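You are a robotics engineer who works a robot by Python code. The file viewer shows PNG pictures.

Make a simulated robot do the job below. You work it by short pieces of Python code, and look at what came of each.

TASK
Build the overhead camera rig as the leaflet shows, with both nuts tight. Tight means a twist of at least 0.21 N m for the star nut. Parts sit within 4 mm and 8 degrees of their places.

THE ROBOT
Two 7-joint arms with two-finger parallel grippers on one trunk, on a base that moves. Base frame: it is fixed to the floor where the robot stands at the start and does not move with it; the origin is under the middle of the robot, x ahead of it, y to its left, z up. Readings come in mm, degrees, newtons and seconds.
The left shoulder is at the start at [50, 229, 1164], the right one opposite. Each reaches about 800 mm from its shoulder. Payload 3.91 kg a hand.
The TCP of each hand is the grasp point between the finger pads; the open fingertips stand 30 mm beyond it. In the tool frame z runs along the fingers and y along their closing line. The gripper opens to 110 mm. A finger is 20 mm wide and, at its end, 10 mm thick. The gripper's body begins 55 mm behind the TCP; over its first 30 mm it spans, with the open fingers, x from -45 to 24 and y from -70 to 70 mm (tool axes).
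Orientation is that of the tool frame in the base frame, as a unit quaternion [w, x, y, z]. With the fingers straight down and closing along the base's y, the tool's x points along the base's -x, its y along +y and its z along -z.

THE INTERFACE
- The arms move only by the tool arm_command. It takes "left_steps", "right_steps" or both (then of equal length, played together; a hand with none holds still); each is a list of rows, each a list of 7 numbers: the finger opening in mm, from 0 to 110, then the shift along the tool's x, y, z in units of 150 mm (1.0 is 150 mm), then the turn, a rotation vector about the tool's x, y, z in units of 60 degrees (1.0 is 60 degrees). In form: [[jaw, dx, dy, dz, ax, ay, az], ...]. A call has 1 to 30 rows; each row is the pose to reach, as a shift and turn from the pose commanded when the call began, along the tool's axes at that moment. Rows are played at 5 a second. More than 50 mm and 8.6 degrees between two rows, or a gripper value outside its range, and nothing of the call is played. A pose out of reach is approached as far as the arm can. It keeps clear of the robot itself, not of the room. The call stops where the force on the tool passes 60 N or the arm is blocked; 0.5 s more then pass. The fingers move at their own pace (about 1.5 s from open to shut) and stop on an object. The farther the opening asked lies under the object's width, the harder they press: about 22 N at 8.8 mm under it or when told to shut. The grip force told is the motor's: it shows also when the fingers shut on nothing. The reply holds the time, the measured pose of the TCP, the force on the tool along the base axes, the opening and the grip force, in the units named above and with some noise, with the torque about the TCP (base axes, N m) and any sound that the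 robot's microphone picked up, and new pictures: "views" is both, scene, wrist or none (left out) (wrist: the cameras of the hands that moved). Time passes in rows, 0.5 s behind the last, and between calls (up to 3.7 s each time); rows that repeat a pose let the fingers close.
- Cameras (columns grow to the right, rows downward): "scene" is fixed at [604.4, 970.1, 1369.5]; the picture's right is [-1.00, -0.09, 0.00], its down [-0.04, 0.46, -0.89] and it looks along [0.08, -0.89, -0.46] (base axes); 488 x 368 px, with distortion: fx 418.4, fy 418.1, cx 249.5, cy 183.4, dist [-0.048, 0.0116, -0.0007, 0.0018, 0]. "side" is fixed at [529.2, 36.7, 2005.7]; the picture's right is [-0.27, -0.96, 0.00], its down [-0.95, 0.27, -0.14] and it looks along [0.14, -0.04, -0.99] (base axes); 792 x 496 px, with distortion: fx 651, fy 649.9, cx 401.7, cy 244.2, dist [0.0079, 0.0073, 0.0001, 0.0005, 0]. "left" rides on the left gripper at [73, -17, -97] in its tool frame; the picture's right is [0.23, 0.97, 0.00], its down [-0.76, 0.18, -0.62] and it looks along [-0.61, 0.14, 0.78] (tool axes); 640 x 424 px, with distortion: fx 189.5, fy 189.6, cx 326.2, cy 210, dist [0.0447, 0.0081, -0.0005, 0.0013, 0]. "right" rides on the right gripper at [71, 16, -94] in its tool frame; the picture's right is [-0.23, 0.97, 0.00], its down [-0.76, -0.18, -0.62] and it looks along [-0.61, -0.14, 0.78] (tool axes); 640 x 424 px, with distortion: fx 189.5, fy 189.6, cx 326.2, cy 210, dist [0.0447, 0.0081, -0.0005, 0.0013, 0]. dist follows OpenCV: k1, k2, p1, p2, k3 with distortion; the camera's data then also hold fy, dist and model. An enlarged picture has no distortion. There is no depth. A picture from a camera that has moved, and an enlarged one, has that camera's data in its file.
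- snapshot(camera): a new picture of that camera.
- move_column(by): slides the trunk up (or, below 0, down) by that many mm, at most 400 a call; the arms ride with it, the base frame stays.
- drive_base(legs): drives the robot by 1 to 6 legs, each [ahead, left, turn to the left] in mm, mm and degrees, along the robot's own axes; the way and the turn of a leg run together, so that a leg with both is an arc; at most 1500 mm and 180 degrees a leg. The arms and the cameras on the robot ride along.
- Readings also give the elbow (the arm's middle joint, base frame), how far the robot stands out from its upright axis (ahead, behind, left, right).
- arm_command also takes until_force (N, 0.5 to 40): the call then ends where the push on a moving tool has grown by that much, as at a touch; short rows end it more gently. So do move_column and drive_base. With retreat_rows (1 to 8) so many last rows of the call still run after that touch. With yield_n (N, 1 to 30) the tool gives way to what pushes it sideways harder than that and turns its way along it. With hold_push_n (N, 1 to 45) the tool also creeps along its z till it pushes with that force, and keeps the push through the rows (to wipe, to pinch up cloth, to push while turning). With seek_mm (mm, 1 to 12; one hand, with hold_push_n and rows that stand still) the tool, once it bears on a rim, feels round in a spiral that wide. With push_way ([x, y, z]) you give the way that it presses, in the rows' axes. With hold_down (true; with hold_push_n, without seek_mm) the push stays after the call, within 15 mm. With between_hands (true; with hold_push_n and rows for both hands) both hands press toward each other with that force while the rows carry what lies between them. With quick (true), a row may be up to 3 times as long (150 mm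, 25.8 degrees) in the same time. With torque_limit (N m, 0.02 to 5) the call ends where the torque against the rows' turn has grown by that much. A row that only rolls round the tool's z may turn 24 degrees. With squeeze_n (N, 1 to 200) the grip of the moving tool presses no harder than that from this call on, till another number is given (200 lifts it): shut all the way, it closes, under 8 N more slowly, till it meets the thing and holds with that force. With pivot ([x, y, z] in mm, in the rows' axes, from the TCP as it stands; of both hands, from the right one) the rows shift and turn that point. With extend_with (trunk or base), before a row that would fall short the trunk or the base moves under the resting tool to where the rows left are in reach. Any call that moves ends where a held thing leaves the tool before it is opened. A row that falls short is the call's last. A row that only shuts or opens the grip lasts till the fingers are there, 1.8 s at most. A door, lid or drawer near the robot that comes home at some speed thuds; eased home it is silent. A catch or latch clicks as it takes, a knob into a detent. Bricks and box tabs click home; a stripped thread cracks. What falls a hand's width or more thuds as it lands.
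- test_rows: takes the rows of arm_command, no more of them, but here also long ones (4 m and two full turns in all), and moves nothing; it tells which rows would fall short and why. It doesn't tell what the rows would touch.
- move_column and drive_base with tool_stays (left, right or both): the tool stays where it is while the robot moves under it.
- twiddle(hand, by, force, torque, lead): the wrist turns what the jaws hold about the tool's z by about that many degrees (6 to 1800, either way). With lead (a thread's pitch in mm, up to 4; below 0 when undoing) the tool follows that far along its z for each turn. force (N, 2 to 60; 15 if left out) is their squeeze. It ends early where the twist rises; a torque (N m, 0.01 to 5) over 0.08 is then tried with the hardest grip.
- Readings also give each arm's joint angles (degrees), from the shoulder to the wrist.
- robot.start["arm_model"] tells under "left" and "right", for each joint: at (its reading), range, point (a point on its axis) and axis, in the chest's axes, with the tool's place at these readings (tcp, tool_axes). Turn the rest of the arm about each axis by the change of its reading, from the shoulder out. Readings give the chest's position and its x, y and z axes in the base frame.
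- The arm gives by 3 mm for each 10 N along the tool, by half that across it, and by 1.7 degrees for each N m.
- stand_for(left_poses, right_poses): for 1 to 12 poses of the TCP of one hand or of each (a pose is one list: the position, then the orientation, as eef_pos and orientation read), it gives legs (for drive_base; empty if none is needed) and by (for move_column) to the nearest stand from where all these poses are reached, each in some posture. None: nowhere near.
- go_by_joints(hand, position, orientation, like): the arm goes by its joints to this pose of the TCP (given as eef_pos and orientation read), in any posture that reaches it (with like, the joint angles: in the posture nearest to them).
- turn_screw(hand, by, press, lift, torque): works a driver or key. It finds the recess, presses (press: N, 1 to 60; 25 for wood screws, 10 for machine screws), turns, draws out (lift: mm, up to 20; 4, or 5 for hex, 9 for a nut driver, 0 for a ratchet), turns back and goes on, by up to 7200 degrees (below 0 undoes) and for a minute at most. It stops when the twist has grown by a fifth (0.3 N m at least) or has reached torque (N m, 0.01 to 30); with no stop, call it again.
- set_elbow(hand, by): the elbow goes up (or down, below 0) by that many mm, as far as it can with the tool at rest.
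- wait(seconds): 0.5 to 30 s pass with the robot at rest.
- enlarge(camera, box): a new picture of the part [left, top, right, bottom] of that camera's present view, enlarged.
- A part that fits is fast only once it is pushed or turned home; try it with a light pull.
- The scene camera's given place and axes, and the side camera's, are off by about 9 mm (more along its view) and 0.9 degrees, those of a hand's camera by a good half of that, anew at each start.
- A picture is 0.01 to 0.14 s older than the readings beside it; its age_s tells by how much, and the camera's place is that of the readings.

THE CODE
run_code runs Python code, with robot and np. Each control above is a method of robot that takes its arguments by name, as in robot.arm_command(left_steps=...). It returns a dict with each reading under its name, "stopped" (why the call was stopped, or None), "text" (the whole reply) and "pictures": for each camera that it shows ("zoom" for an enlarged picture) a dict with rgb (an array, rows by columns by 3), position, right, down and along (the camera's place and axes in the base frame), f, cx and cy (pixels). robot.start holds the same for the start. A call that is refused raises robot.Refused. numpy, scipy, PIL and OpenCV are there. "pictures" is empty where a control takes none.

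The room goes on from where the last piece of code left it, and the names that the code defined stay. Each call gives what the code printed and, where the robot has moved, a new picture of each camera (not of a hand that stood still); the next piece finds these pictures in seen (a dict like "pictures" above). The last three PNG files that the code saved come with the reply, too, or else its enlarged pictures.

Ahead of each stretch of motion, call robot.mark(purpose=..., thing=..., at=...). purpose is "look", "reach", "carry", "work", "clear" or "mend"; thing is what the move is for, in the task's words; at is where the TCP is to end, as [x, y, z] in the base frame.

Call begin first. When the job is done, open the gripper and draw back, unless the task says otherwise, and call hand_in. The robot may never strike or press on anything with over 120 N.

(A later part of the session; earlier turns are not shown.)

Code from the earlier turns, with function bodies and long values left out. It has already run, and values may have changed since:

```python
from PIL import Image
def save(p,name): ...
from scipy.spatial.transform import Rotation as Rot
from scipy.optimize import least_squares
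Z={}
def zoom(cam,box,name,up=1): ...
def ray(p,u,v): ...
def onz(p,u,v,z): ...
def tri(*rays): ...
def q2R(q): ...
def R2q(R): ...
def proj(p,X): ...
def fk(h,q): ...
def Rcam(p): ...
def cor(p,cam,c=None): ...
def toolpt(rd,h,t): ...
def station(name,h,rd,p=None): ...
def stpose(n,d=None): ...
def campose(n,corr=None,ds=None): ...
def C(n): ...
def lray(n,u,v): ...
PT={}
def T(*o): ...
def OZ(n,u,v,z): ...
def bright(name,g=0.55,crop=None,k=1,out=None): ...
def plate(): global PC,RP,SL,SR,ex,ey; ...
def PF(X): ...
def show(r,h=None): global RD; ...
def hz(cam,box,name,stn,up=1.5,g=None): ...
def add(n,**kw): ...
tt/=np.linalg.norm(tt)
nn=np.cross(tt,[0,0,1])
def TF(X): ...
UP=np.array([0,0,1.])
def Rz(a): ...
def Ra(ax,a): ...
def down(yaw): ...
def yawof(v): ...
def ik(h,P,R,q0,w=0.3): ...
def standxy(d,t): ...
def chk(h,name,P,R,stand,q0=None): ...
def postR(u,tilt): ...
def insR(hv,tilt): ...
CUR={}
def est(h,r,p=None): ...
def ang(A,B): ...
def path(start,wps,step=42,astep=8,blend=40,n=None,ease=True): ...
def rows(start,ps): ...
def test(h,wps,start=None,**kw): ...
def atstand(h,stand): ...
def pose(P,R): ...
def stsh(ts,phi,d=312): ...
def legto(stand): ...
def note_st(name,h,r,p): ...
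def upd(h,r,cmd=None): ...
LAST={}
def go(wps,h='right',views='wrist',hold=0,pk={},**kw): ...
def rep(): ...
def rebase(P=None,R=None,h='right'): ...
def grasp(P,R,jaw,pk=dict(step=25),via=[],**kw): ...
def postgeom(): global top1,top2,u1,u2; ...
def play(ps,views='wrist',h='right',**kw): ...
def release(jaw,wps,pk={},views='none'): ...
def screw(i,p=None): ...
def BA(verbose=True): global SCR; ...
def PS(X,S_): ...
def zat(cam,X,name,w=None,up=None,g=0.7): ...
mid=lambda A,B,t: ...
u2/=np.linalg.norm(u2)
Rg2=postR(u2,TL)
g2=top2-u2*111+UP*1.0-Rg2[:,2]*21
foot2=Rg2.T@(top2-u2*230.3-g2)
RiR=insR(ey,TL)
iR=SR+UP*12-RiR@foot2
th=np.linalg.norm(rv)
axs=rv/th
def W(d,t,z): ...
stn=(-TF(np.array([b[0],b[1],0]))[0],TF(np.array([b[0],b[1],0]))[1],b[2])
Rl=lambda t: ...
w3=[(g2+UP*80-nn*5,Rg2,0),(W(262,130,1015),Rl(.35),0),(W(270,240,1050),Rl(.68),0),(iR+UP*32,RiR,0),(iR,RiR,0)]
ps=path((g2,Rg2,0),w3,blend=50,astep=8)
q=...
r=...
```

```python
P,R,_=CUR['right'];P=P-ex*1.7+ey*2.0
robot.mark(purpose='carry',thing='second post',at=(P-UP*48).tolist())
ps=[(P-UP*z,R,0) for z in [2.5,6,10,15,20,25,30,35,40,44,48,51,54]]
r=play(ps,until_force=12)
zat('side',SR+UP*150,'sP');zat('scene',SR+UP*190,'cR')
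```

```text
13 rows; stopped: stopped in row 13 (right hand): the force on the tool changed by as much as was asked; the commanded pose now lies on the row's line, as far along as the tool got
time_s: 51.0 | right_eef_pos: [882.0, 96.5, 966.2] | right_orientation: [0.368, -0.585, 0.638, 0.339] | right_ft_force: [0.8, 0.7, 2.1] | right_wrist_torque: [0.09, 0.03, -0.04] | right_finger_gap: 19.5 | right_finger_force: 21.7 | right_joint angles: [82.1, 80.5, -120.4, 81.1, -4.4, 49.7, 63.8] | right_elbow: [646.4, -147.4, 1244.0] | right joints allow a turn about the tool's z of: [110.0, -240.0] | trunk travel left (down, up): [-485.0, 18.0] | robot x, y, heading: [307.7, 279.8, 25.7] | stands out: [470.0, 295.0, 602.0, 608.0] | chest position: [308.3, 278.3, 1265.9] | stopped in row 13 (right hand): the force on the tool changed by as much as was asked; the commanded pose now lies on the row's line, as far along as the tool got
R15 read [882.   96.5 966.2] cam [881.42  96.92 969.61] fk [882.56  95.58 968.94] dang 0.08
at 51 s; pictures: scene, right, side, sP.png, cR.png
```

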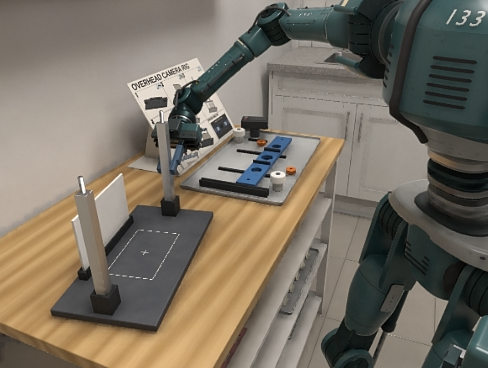

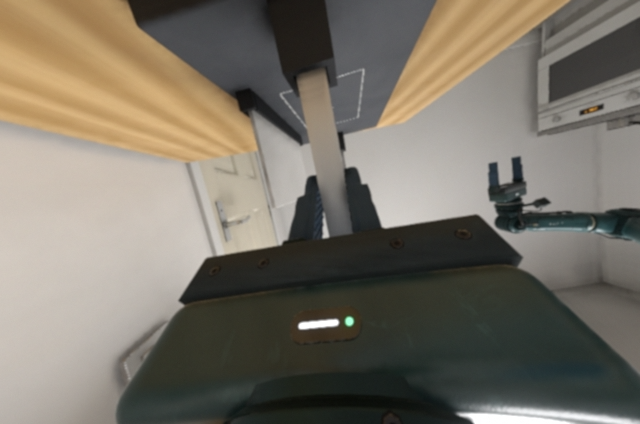

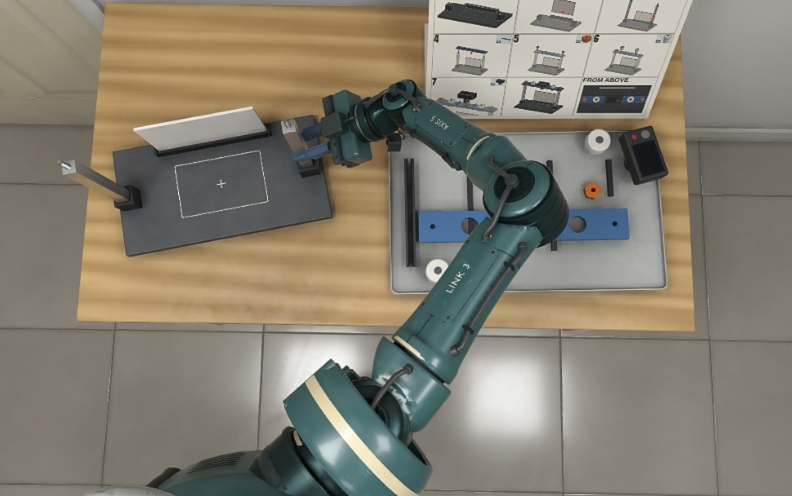

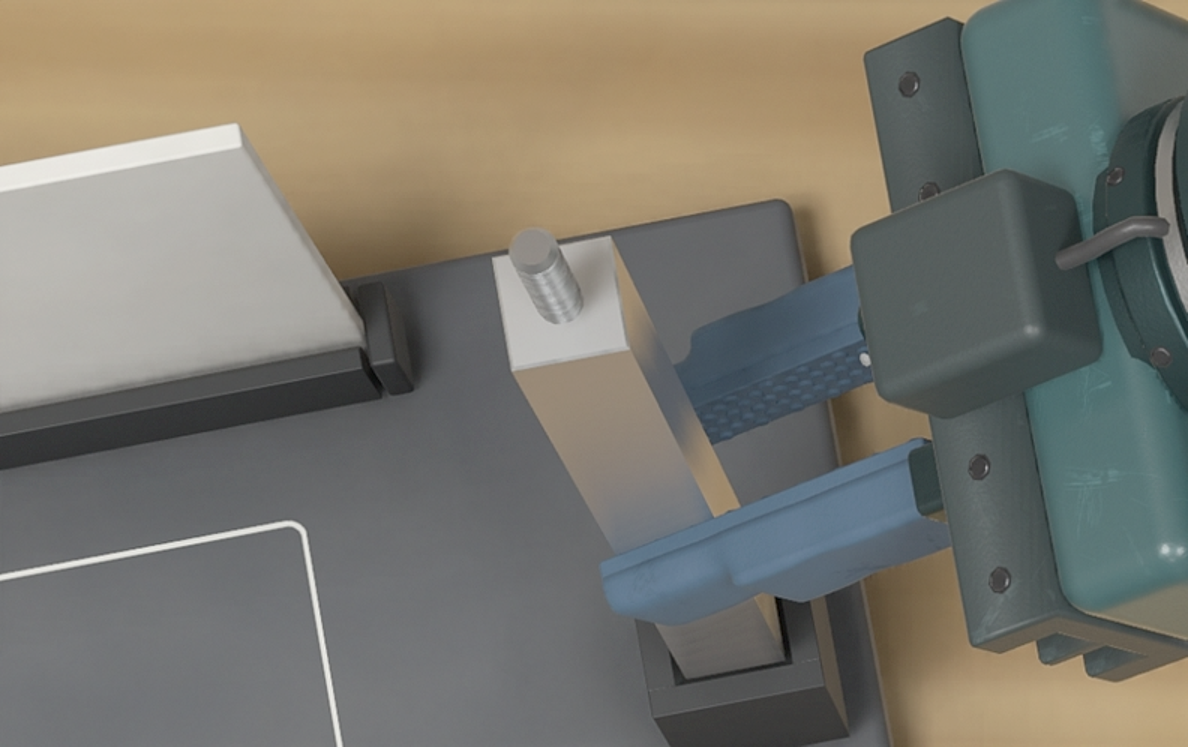

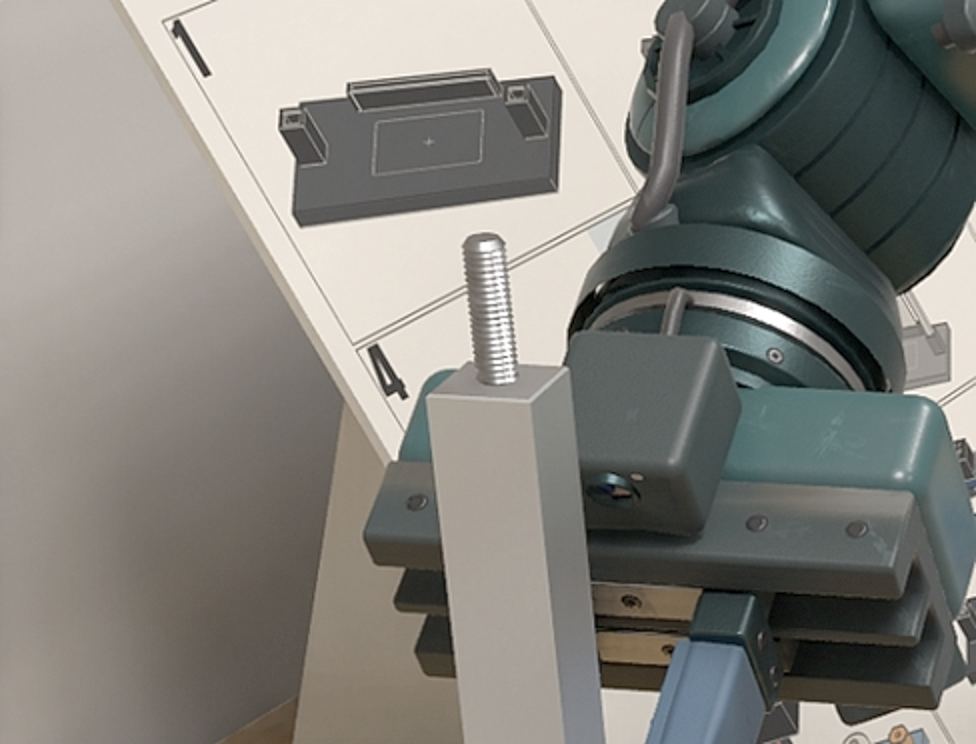

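```python
for o in [[('cR',531,404),('sP',513,372)],[('cR',569,368),('sP',631,350)],[('cR',483,239),('sP',532,248)]]:
    X,e=T(*o);print(PS(X,SR)+[0,0,SR[2]-PC[2]],e)
bv=PT['brL']-PT['brR'];print('hole span',np.linalg.norm(bv));byaw=yawof(bv);bC=(PT['brL']+PT['brR'])/2;print(bC,PT['brC'],byaw,np.mean([PT['br_'+k] for k in ['fl','fr','nl','nr']],0))
gB=bC+UP*13;RgB=down(byaw);ZT=PC[2]+256.7;pB=np.array([PC[0],PC[1],ZT+12+13+7]);RpB=down(yawof(ey))
P,R,_=CUR['right'];Pb=P-R[:,2]*55
w4=[(gB+UP*110+tt*20,RgB,78),(gB+UP*40,RgB,78)]
w5=[(gB+UP*130,RgB,0),(W(215,130,1150),mid(RgB,RpB,.4),0),(pB+UP*25,RpB,0),(pB,RpB,0)]
test('right',[(Pb,R,38)]+w4+[(gB,RgB,78)]+w5+[(pB-UP*35,RpB,0)],blend=60)
for P_,R_,j in path((gB,RgB,0),w5,blend=60,step=35): print(TF(P_).round(),TF(P_+R_@[-190,0,25]).round())
```

```text
[-10.05   9.52 228.87] [0.3, 0.3]
[-10.09 -10.39 229.12] [0.4, 0.4]
[  0.03  -0.31 256.32] [0.3, 0.3]
hole span 329.6882111446003
[ 670.94 -232.74  843.7 ] [ 670.84 -232.76  843.61] 75.00207446368215 [ 670.83 -232.58  843.73]
test right every row is in reach
[185. -28. 874.] [179. 162. 849.]
[185. -28. 907.] [179. 162. 882.]
[185. -28. 941.] [179. 162. 916.]
[187. -21. 974.] [180. 169. 949.]
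[ 189.   -7. 1005.] [182. 183. 980.]
[ 193.   14. 1031.] [ 183.  204. 1006.]
[ 198.   38. 1055.] [ 186.  227. 1030.]
[ 202.   61. 1079.] [ 188.  251. 1054.]
[ 206.   84. 1103.] [ 191.  274. 1078.]
[ 211.  109. 1125.] [ 193.  298. 1100.]
[ 215.  139. 1141.] [ 195.  328. 1116.]
[ 219.  171. 1149.] [ 197.  360. 1124.]
[ 222.  205. 1150.] [ 199.  393. 1125.]
[ 226.  238. 1150.] [ 200.  427. 1125.]
[ 229.  272. 1151.] [ 202.  460. 1126.]
[ 232.  306. 1151.] [ 204.  493. 1126.]
[ 236.  339. 1151.] [ 205.  527. 1126.]
[ 239.  373. 1151.] [ 207.  560. 1126.]
[ 242.  407. 1151.] [ 208.  593. 1126.]
[ 246.  440. 1151.] [ 210.  627. 1126.]
[ 249.  474. 1151.] [ 212.  660. 1126.]
[ 252.  507. 1149.] [ 213.  693. 1124.]
[ 254.  526. 1138.] [ 214.  712. 1113.]
[ 254.  526. 1127.] [ 214.  712. 1102.]
at 51 s; pictures: scene, side
```

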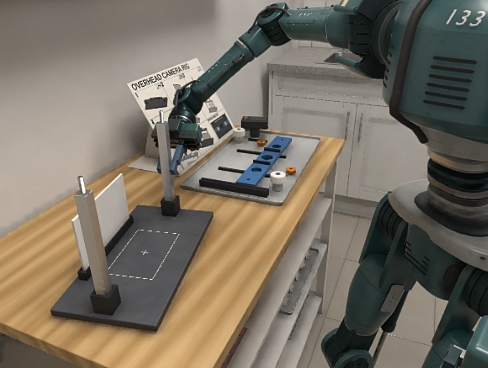

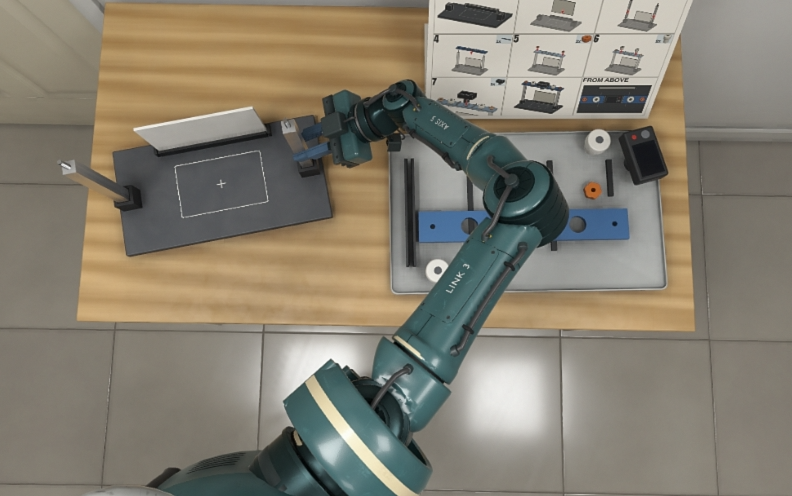

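```python
robot.mark(purpose='clear',thing='second post',at=Pb.tolist())
r=release(38,[(Pb,R,38)])
if r['stopped'] is None:
    robot.mark(purpose='reach',thing='bridge',at=gB.tolist())
    r=go(w4,pk=dict(step=42,blend=60))
    hz('right',[170,0,490,240],'rK',LAST['right']);zat('side',SR+UP*200,'sP2');zat('scene',SR+UP*190,'cR2');zat('scene',SL+UP*190,'cO2')
    for n in ['sP2','cR2','rK']: Image.open(n+'.png').save(n+'.png')
```

```text
3 rows; stopped: None
time_s: 52.5 | right_eef_pos: [876.7, 48.5, 994.8] | right_orientation: [0.368, -0.585, 0.639, 0.337] | right_ft_force: [1.1, -0.7, -0.7] | right_wrist_torque: [0.01, -0.02, 0.0] | right_finger_gap: 37.6 | right_finger_force: 0.0 | right_joint angles: [85.1, 87.3, -118.7, 80.5, -10.8, 56.8, 68.0] | right_elbow: [616.5, -170.8, 1251.3] | right joints allow a turn about the tool's z of: [100.0, -240.0] | trunk travel left (down, up): [-485.0, 18.0] | robot x, y, heading: [307.7, 279.8, 25.7] | stands out: [453.0, 295.0, 602.0, 649.0] | chest position: [308.8, 278.2, 1265.9]
  vs cmd [-1.01 -0.74 -0.59] 0.24
12 rows; stopped: None
time_s: 55.3 | right_eef_pos: [670.5, -234.7, 898.4] | right_orientation: [-0.002, -0.609, 0.793, 0.001] | right_ft_force: [0.1, 0.4, -0.6] | right_wrist_torque: [0.03, 0.01, -0.01] | right_finger_gap: 77.6 | right_finger_force: 0.0 | right_joint angles: [69.5, 118.4, -117.2, 97.6, -84.1, 44.3, 105.0] | right_elbow: [461.2, -214.0, 1301.0] | right joints allow a turn about the tool's z of: [70.0, -270.0] | trunk travel left (down, up): [-485.0, 18.0] | robot x, y, heading: [307.7, 279.8, 25.7] | stands out: [348.0, 295.0, 602.0, 687.0] | chest position: [308.7, 278.1, 1266.3]
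R16 read [ 670.5 -234.7  898.4] cam [ 669.71 -233.57  901.34] fk [ 670.86 -235.14  899.81] dang 0.17
  vs cmd [-0.83 -1.39  3.17] 0.30
at 55 s; pictures: scene, right, side, sP2.png, cR2.png, rK.png
```

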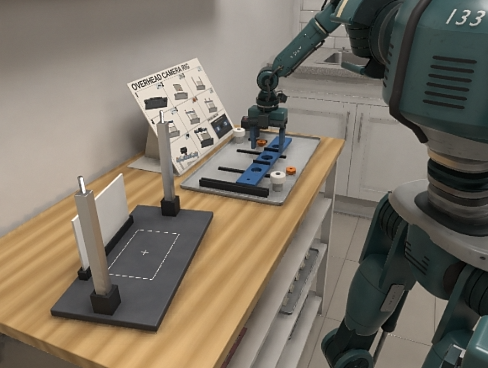

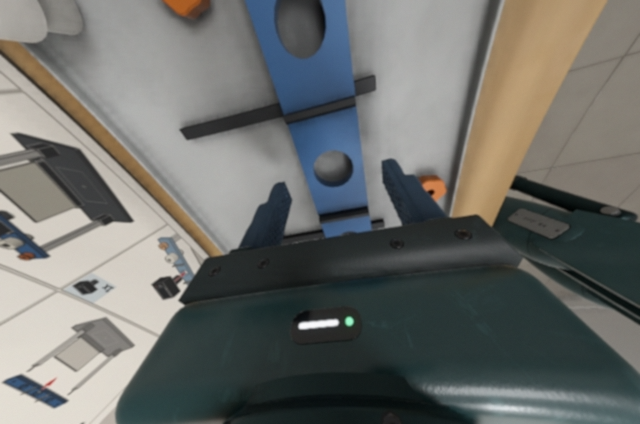

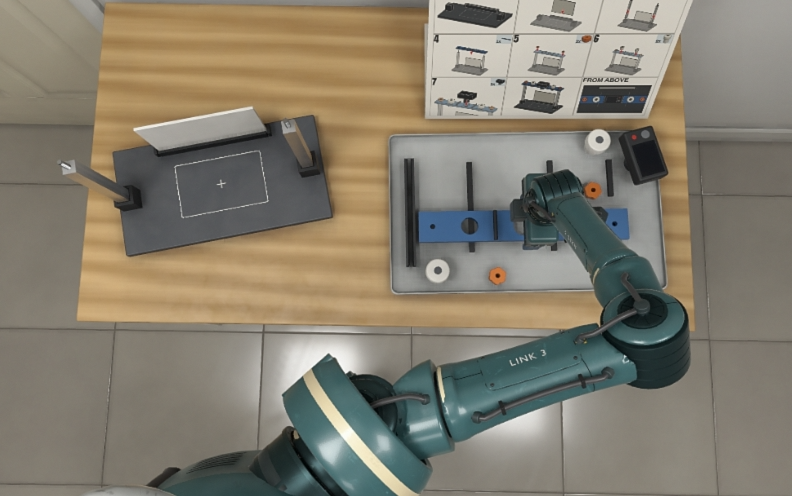

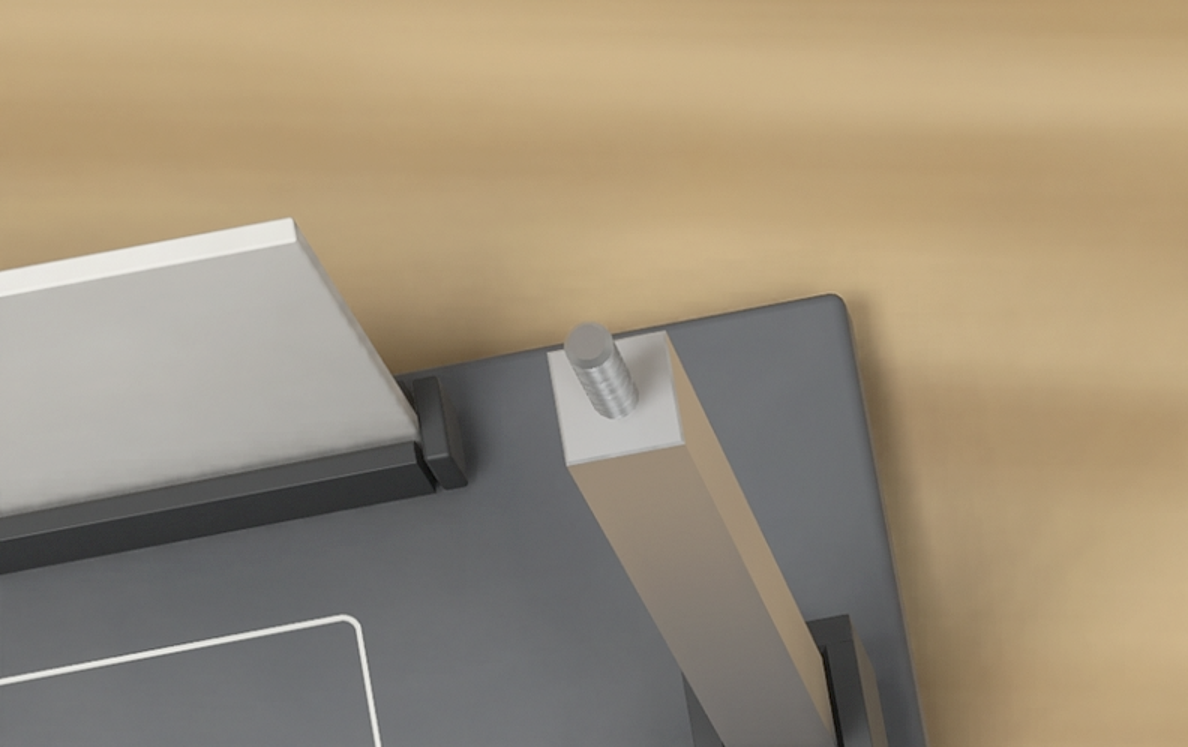

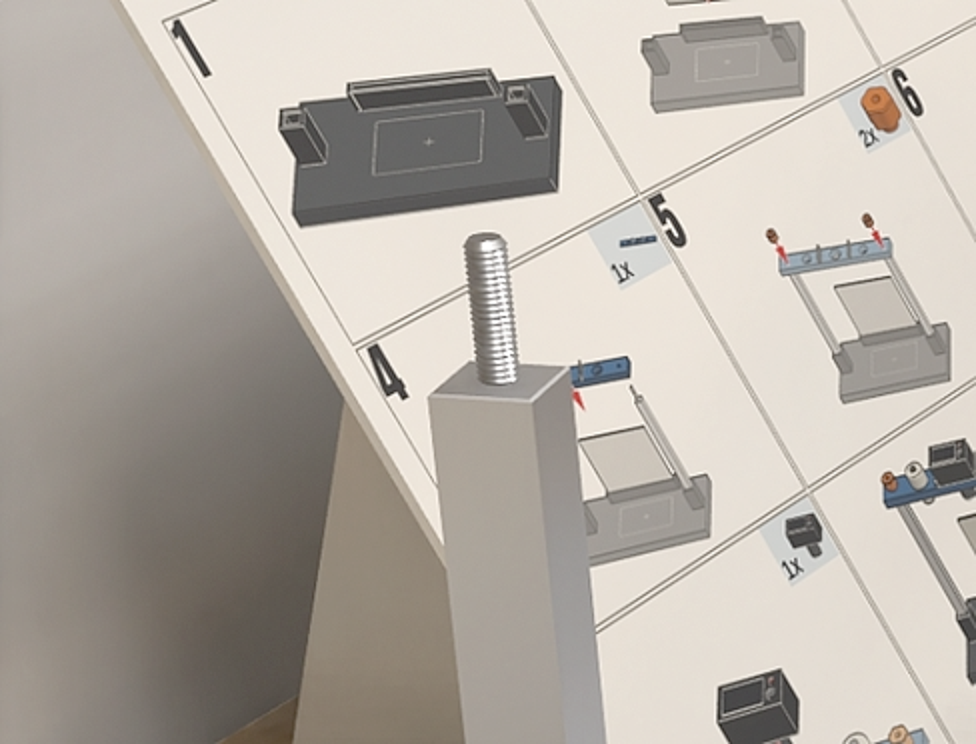

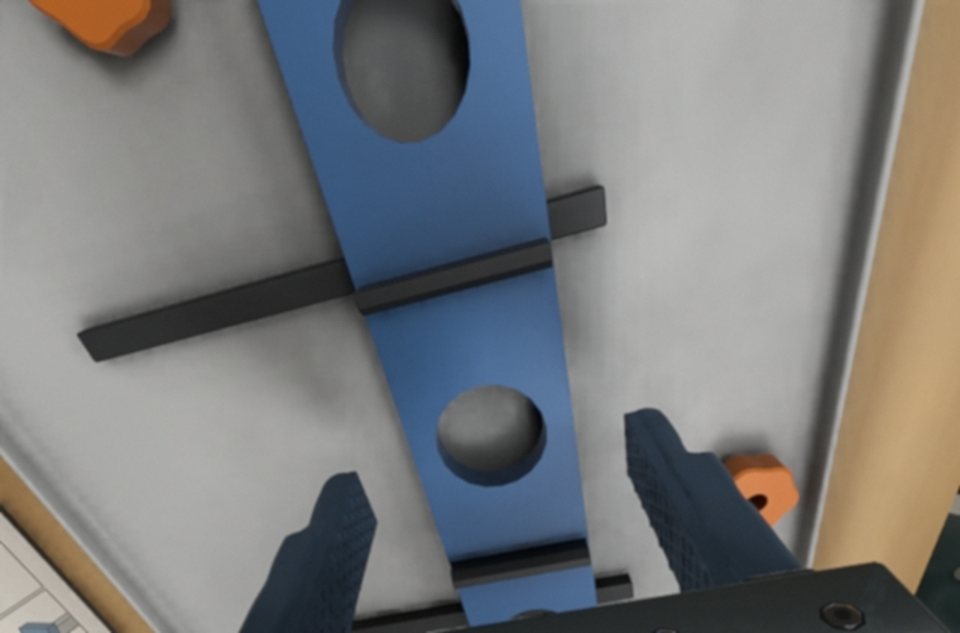

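```python
from scipy.ndimage import map_coordinates,gaussian_filter1d
def samp(n,X):
    q=C(n);q['up']=1;uv=proj(q,X.reshape(-1,3));im=np.asarray(Z[n]['rgb']).astype(float)
    v=np.stack([map_coordinates(im[...,c],[uv[:,1],uv[:,0]],order=1,cval=np.nan) for c in range(3)],-1)
    return v.reshape(X.shape[:-1]+(3,))
def circ(n,c,rad,w=3,thr=14,fix=False):
    c=np.array(c,float)
    for it in range(3):
        a=np.radians(np.arange(0,360,6));rr=np.arange(rad+w,max(rad-w,0.2),-0.05);D=np.stack([np.cos(a),np.sin(a),0*a],1)
        V=samp(n,c+D[:,None]*rr[None,:,None]);pts=[]
        for d,v in zip(D,V):
            if np.isnan(v).any(): continue
            v=gaussian_filter1d(v,2,axis=0);e=np.linalg.norm(v-v[:6].mean(0),axis=1);k=np.where(e>thr)[0]
            if len(k)==0: continue
            g=np.linalg.norm(np.gradient(v,axis=0),axis=1);k=k[0];lo=max(k-6,0);k=lo+np.argmax(g[lo:k+10]);pts.append((c+d*rr[k])[:2])
        pts=np.array(pts)
        s=least_squares(lambda p:np.linalg.norm(pts-p[:2],axis=1)-(rad if fix else p[2]),[c[0],c[1],rad],loss='cauchy',f_scale=0.15)
        c[:2]=s.x[:2];rad=rad if fix else s.x[2];w=min(w,1.5)
    return c,round(rad,2),f'{(np.abs(s.fun)<0.3).sum()}/{len(pts)}'
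print(circ('rK',PT['brC'],18,w=4),circ('rK',PT['brR2'],15.5,w=4));print(circ('sD',PT['brC'],18),circ('sF',PT['brR2'],15.5),circ('sD',PT['brL'],4.6,w=2),circ('sF',PT['brR'],4.6,w=2))
tipR,e=T(('cR2',485,239),('sP2',587.5,342.5));print(PS(tipR,SR),e);tipL=OZ('sN2',396.5,270.5,ZT);print(PS(tipL,SL),tipR[2],ZT,np.linalg.norm(tipL-tipR))
print(stpose('R16')[0])
```

```text
(array([ 670.51, -232.17,  843.61]), np.float64(18.89), '60/60') (array([ 645.18, -327.02,  843.7 ]), np.float64(15.64), '41/41')
(array([ 670.95, -232.67,  843.61]), np.float64(18.85), '60/60') (array([ 645.66, -327.23,  843.7 ]), np.float64(15.67), '60/60') (array([713.56, -73.36, 843.74]), np.float64(4.73), '60/60') (array([ 628.34, -391.93,  843.65]), np.float64(4.72), '60/60')
[ -0.13  -0.58 216.81] [0.2, 0.2]
[ -0.21  -0.32 217.26] 1094.1316327605502 1094.5450616443634 330.25555148780415
[ 670.11 -234.13  899.87]
at 55 s; pictures: none, as the robot has not moved
```

```python
P_,R_=stpose('R16');rebase(P_+[0.45,-0.45,0],R_)
gB=np.array([670.95,-232.66,856.7])
robot.mark(purpose='reach',thing='bridge',at=gB.tolist())
r=grasp(gB,RgB,76,pk=dict(step=22))
hz('right',[230,40,430,230],'rL',LAST['right']);print(circ('rL',PT['brC'],18.85,w=4))
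tC=(tipL+tipR)/2;pB=np.array([tC[0],tC[1],ZT+25+8])
w5=[(gB+UP*130,RgB,0),(W(215,130,1156),mid(RgB,RpB,.4),0),(pB+UP*27,RpB,0),(pB,RpB,0)]
if r['stopped'] is None and 52<r['right_finger_gap']<58:
    robot.mark(purpose='carry',thing='bridge',at=(pB-UP*35).tolist())
    r=go(w5,pk=dict(blend=60,step=35))
    hz('right',[230,40,430,230],'rM',LAST['right']);zat('scene',tipL+UP*5,'cS');zat('scene',tipR+UP*5,'cT');zat('side',tipL+UP*10-ey*30,'sQ')
```

```text
3 rows; stopped: None
time_s: 57.2 | right_eef_pos: [669.8, -232.8, 854.2] | right_orientation: [0.003, -0.609, 0.793, -0.002] | right_ft_force: [0.4, 0.6, -0.7] | right_wrist_torque: [-0.11, 0.0, 0.02] | right_finger_gap: 55.6 | right_finger_force: 21.6 | right_joint angles: [70.7, 111.7, -126.4, 92.9, -81.9, 35.3, 105.2] | right_elbow: [492.9, -210.4, 1287.6] | right joints allow a turn about the tool's z of: [70.0, -270.0] | trunk travel left (down, up): [-485.0, 18.0] | robot x, y, heading: [307.6, 279.7, 25.7] | stands out: [348.0, 295.0, 602.0, 684.0] | chest position: [308.6, 278.2, 1266.3]
R17 read [ 669.8 -232.8  854.2] cam [ 669.76 -231.49  857.16] fk [ 671.03 -232.54  855.87] dang 0.28
  vs cmd [-1.17  0.52 -1.02] 0.30
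(array([ 670.06, -232.28,  843.61]), np.float64(18.88), '58/60')
24 rows; stopped: None
time_s: 62.5 | right_eef_pos: [898.2, 279.4, 1123.2] | right_orientation: [0.0, -0.676, 0.737, -0.003] | right_ft_force: [0.2, 1.0, -2.5] | right_wrist_torque: [0.02, 0.03, 0.01] | right_finger_gap: 55.6 | right_finger_force: 22.4 | right_joint angles: [85.7, 42.7, -74.2, 82.8, -95.2, 102.5, 159.7] | right_elbow: [752.4, 24.7, 1249.9] | right joints allow a turn about the tool's z of: [10.0, -330.0] | trunk travel left (down, up): [-485.0, 18.0] | robot x, y, heading: [307.6, 279.7, 25.7] | stands out: [592.0, 295.0, 602.0, 494.0] | chest position: [308.8, 278.2, 1265.9]
R18 read [ 898.2  279.4 1123.2] cam [ 897.81  279.75 1126.74] fk [ 898.63  277.78 1125.68] dang 0.14
  vs cmd [ 0.73  2.01 -2.58] 0.42
at 63 s; pictures: scene, right, side, cS.png, cT.png, sQ.png
```

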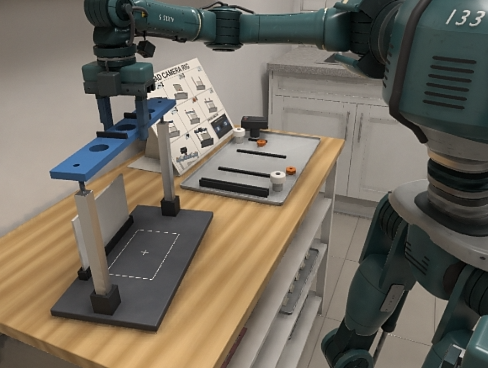

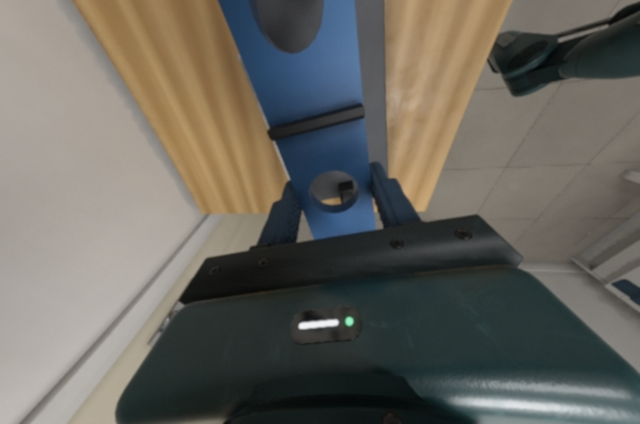

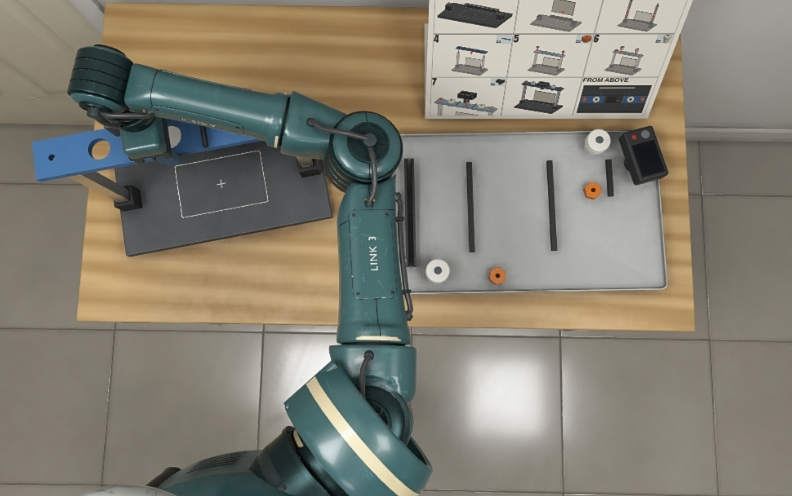

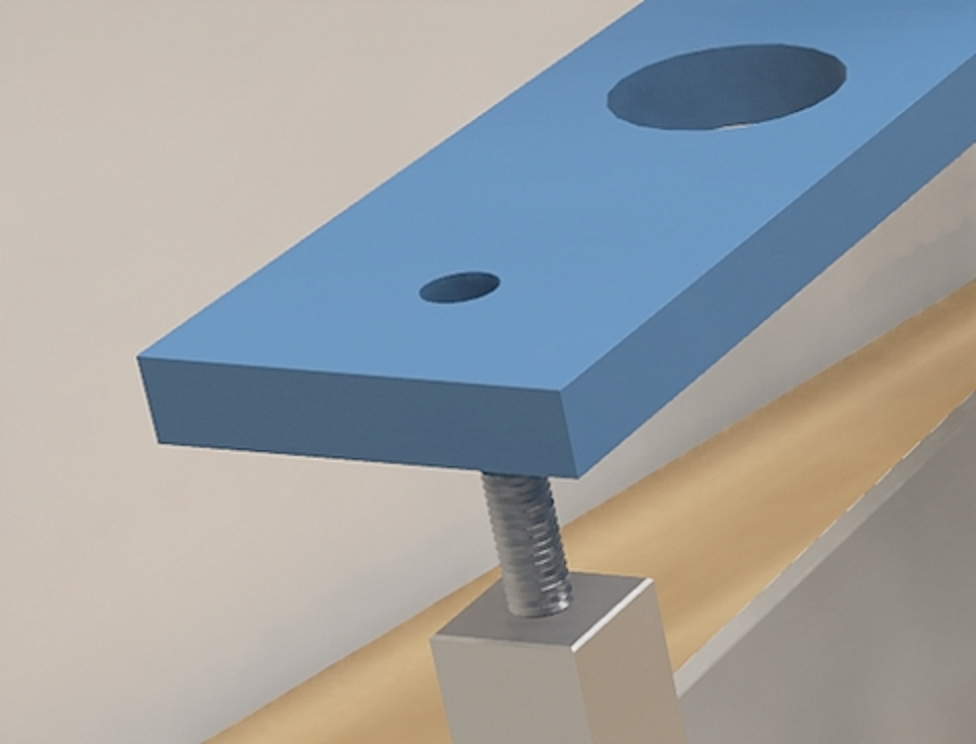

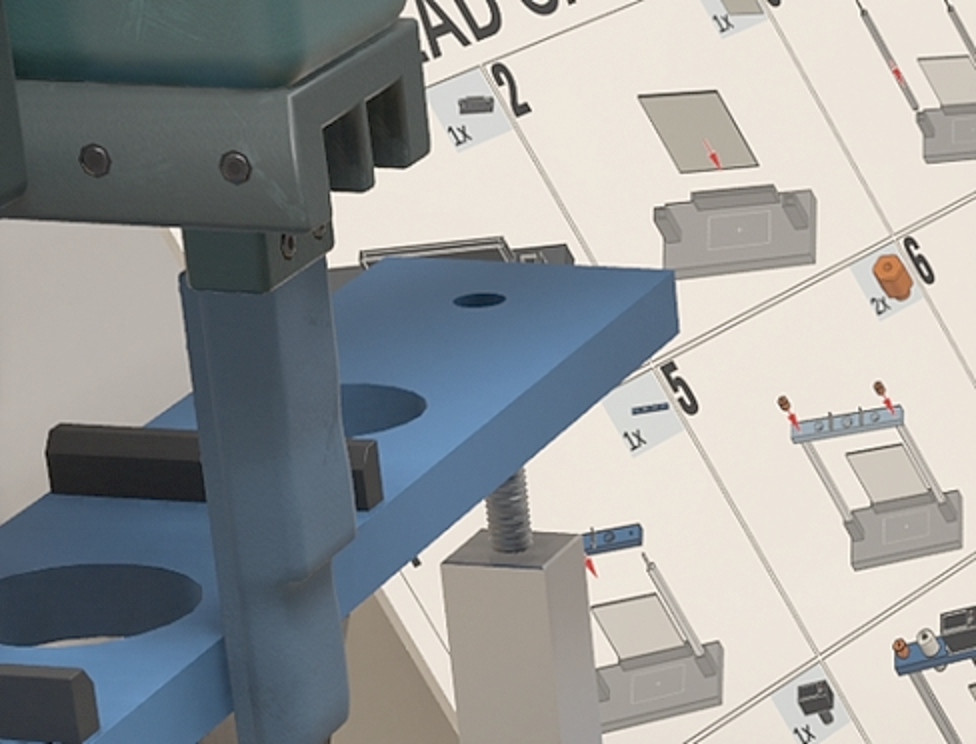

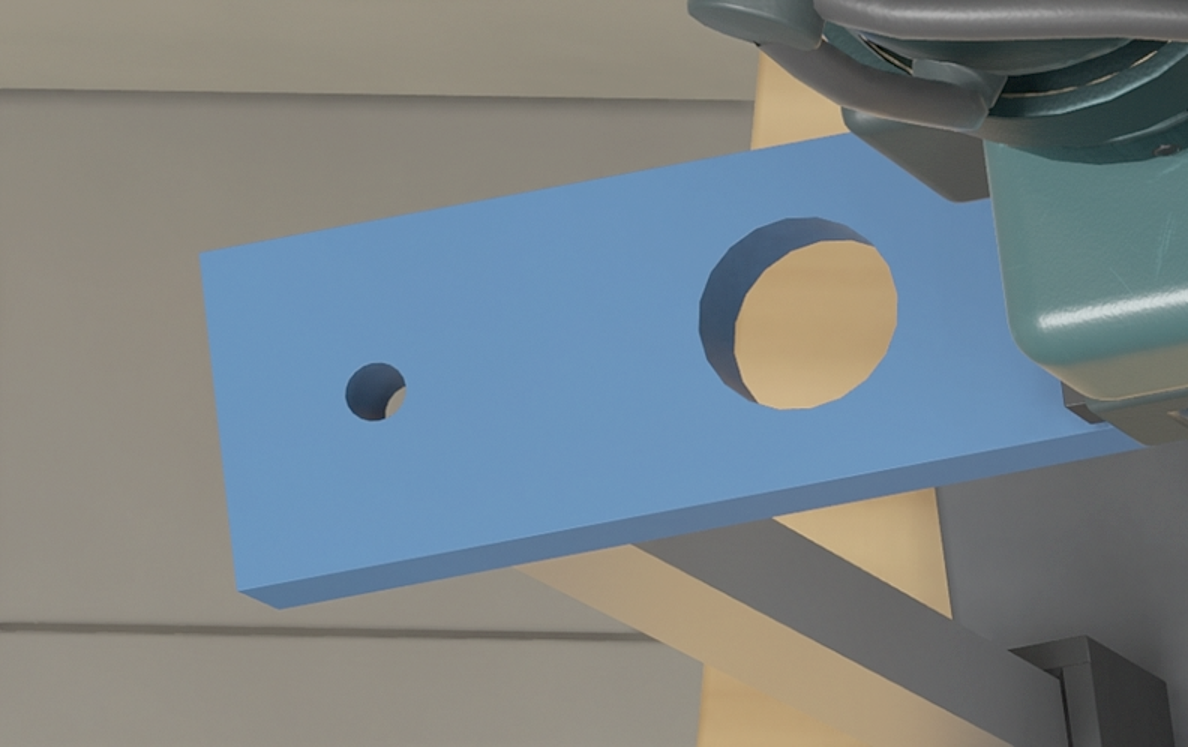

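```python
hL,e=T(('cS',459.5,287),('sQ',375.5,391.5));print('L',PS(hL,tipL),e)
print('corners',[PS(T(*o)[0],tipL) for o in [[('cS',137,355),('sQ',199.5,253)],[('cS',561,390),('sQ',238,591)]]],PS(T(('cS',728,85.5),('sQ',798,313))[0],tipL))
def atdist(n,u,v,X,L):
    o,d=ray(C(n),u,v);b=d@(o-X);c=(o-X)@(o-X)-L*L;return o+d*(-b+np.sqrt(b*b-c))
hR=atdist('cT',479,299.5,hL,329.8);print('R',PS(hR,tipR))
print('hand cam',[PS(circ('rM',(hL+hR)/2-ey*d,r_,w=4)[0],tC) for d,r_ in [(0,18.85)]])
```

```text
L [ 1.78  0.77 18.28] [0.2, 0.2]
corners [array([29.74, 25.62, 18.17]), array([-26.22,  25.66,  18.1 ])] [  1.54 -66.33  18.58]
R [ 1.06  1.23 20.34]
hand cam [array([ 0.76,  1.5 , 19.31])]
at 63 s; pictures: none, as the robot has not moved
```

```python
P,R,_=CUR['right'];P=P-ex*1.4-ey*1.05;R=Ra(ex,0.33)@Rz(0.125)@R
robot.mark(purpose='carry',thing='bridge',at=(P-UP*34.5).tolist())
ps=[(P-UP*z,R,0) for z in [2,4.5,7,9.5,12,16,20,24,28,32,35,38]]
r=play(ps,until_force=6)
zat('scene',tipL-UP*10,'cS');zat('scene',tipR-UP*10,'cT');zat('side',tipL-UP*10-ey*30,'sQ')
```

```text
12 rows; stopped: stopped in row 12 (right hand): the force on the tool changed by as much as was asked; the commanded pose now lies on the row's line, as far along as the tool got
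time_s: 65.7 | right_eef_pos: [895.8, 277.8, 1090.8] | right_orientation: [0.002, -0.676, 0.737, -0.003] | right_ft_force: [0.8, 0.3, -2.2] | right_wrist_torque: [0.02, 0.03, 0.03] | right_finger_gap: 55.6 | right_finger_force: 22.2 | right_joint angles: [82.1, 43.6, -75.1, 84.4, -97.0, 98.7, 160.1] | right_elbow: [752.5, 15.1, 1236.1] | right joints allow a turn about the tool's z of: [10.0, -330.0] | trunk travel left (down, up): [-484.0, 19.0] | robot x, y, heading: [307.6, 279.7, 25.7] | stands out: [589.0, 295.0, 602.0, 498.0] | chest position: [308.8, 278.1, 1265.8] | stopped in row 12 (right hand): the force on the tool changed by as much as was asked; the commanded pose now lies on the row's line, as far along as the tool got
R19 read [ 895.8  277.8 1090.8] cam [ 896.47  278.7  1092.33] fk [ 896.14  277.32 1091.59] dang 0.13
at 66 s; pictures: scene, right, side, cS.png, cT.png, sQ.png
```

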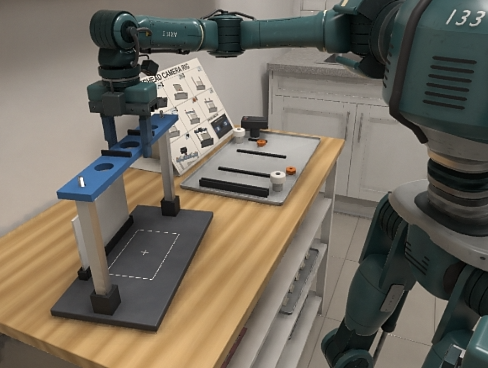

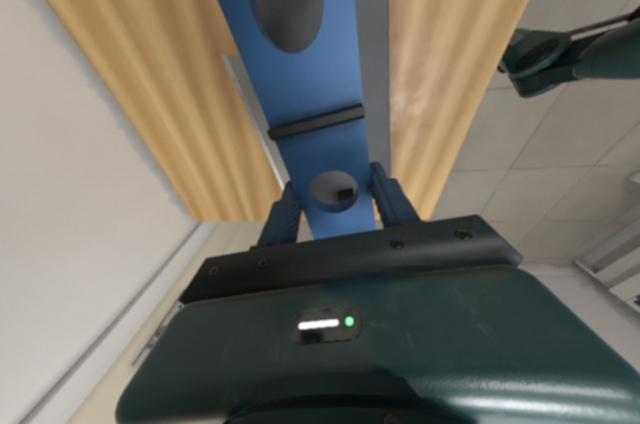

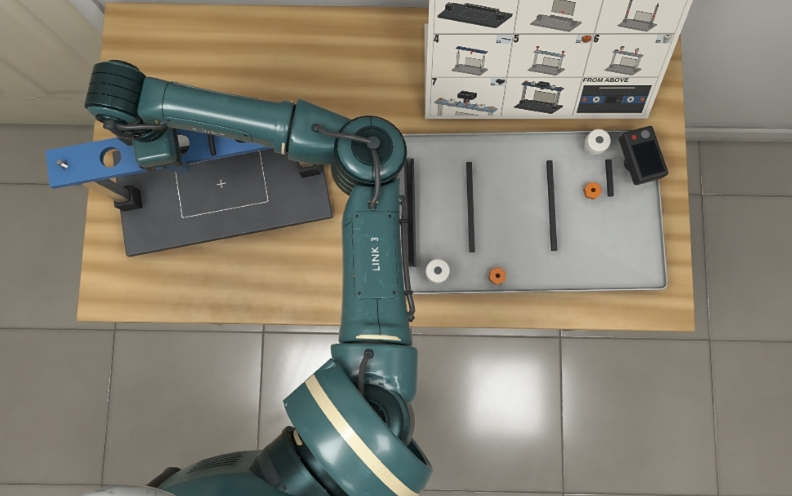

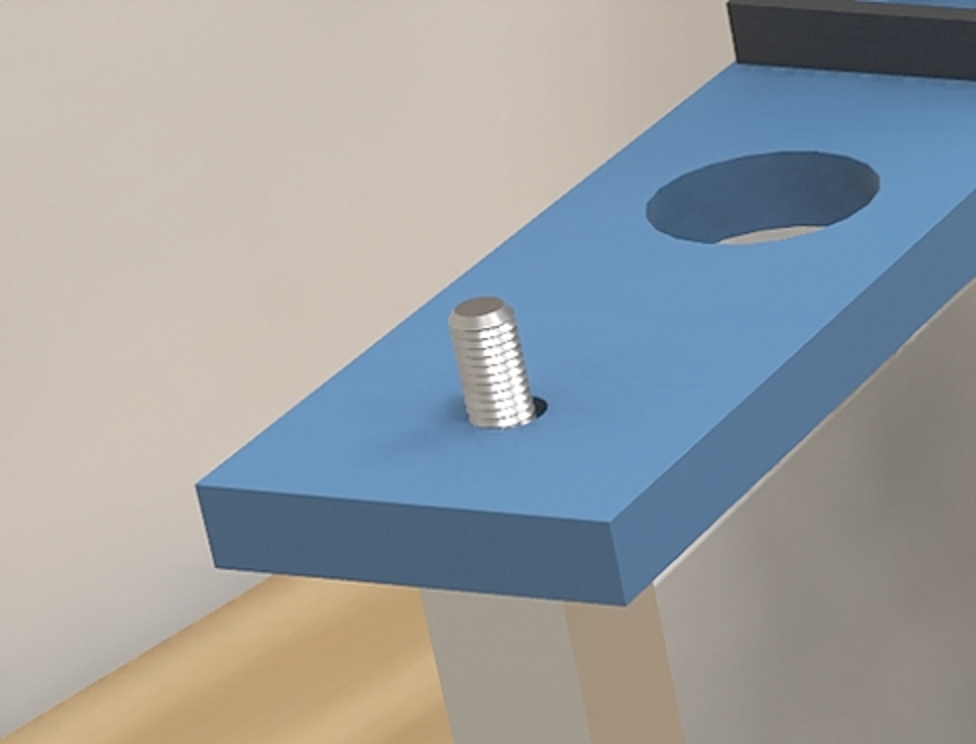

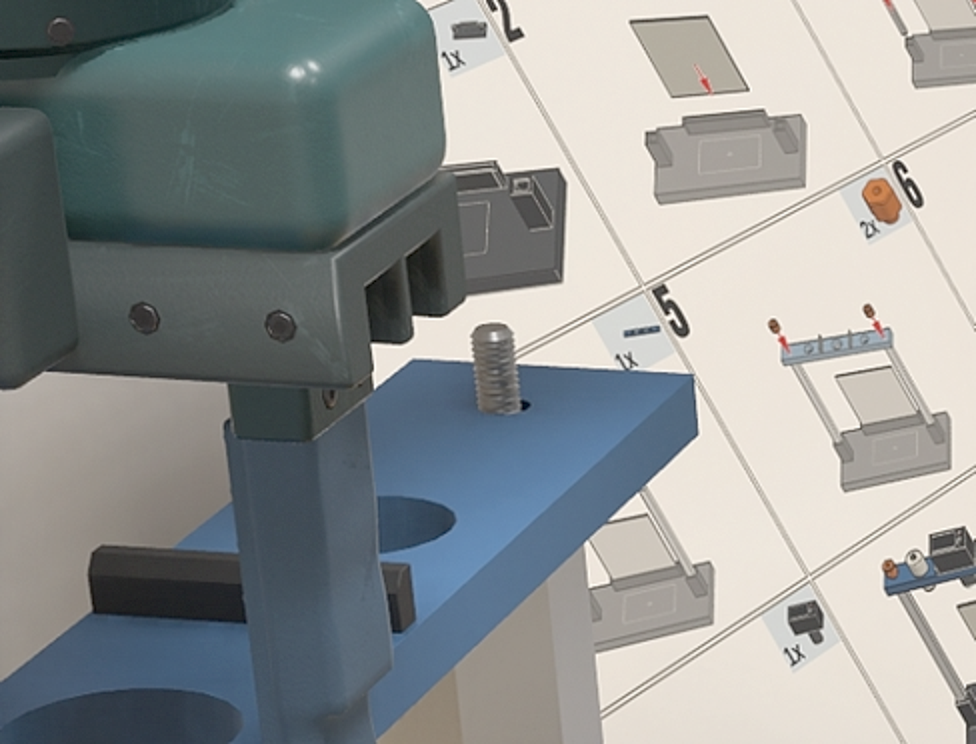

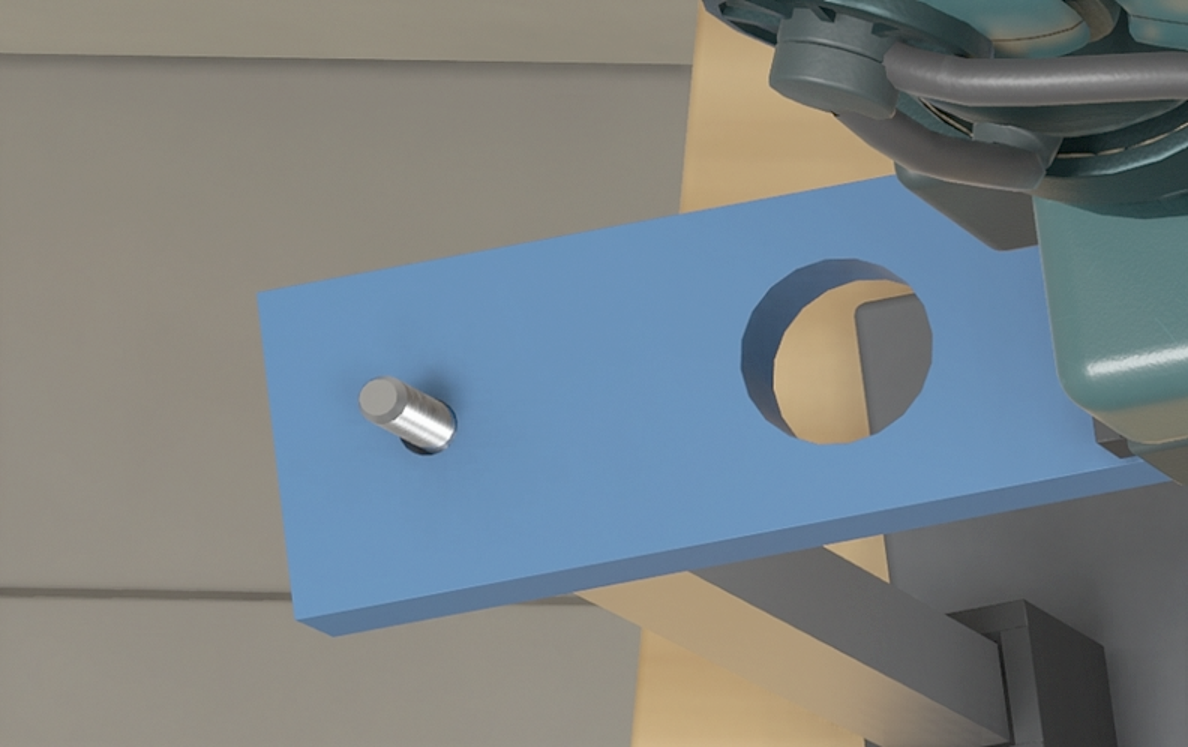

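```python
print('bridge corners',[PF(T(*o)[0]) for o in [[('cS',196,485),('sQ',257,292)],[('cS',610,522),('sQ',295,619)]]])
def star(n,c,sat=55):
    c=np.array(c,float);a=np.radians(np.arange(0,360,3));rr=np.arange(7,20,0.05);D=np.stack([np.cos(a),np.sin(a),0*a],1)
    V=samp(n,c+D[:,None]*rr[None,:,None]);o=(V[...,0]-V[...,2])>sat;rad=rr[np.argmin(o,axis=1)]
    f6=(rad*np.exp(6j*a)).mean();f1=(rad*np.exp(1j*a)).mean()
    return round(rad.mean(),2),round(2*abs(f6),2),round(np.degrees(np.angle(f6))/6,1)
zat('side',PT['nut1'],'sR',g=None);zat('side',PT['nut2'],'sS',g=None);zat('scene',PT['nut1'],'cU',w=60,g=0.6)
print(star('sR',PT['nut1']-UP*6),star('sS',PT['nut2']-UP*6),circ('sR',PT['nut1'],4.1,w=2),circ('sS',PT['nut2'],4.1,w=2))
print([round(yawof(OZ('sD',u,v,840)-PT['nut1']),1) for u,v in [(748,419),(796,453),(790,508),(736,531),(686,498),(693,441)]])
```

```text
bridge corners [array([ 27.09, 189.51, 241.53]), array([-28.87, 189.56, 241.56])]
(np.float64(15.29), np.float64(0.84), np.float64(-25.5)) (np.float64(16.16), np.float64(0.73), np.float64(-2.4)) (array([ 595.84, -160.98,  840.76]), np.float64(4.33), '60/60') (array([ 698.86, -375.73,  840.68]), np.float64(4.33), '60/60')
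[np.float64(-23.8), np.float64(-84.0), np.float64(-140.6), np.float64(157.4), np.float64(96.6), np.float64(38.5)]
at 66 s; pictures: sR.png, sS.png, cU.png
```

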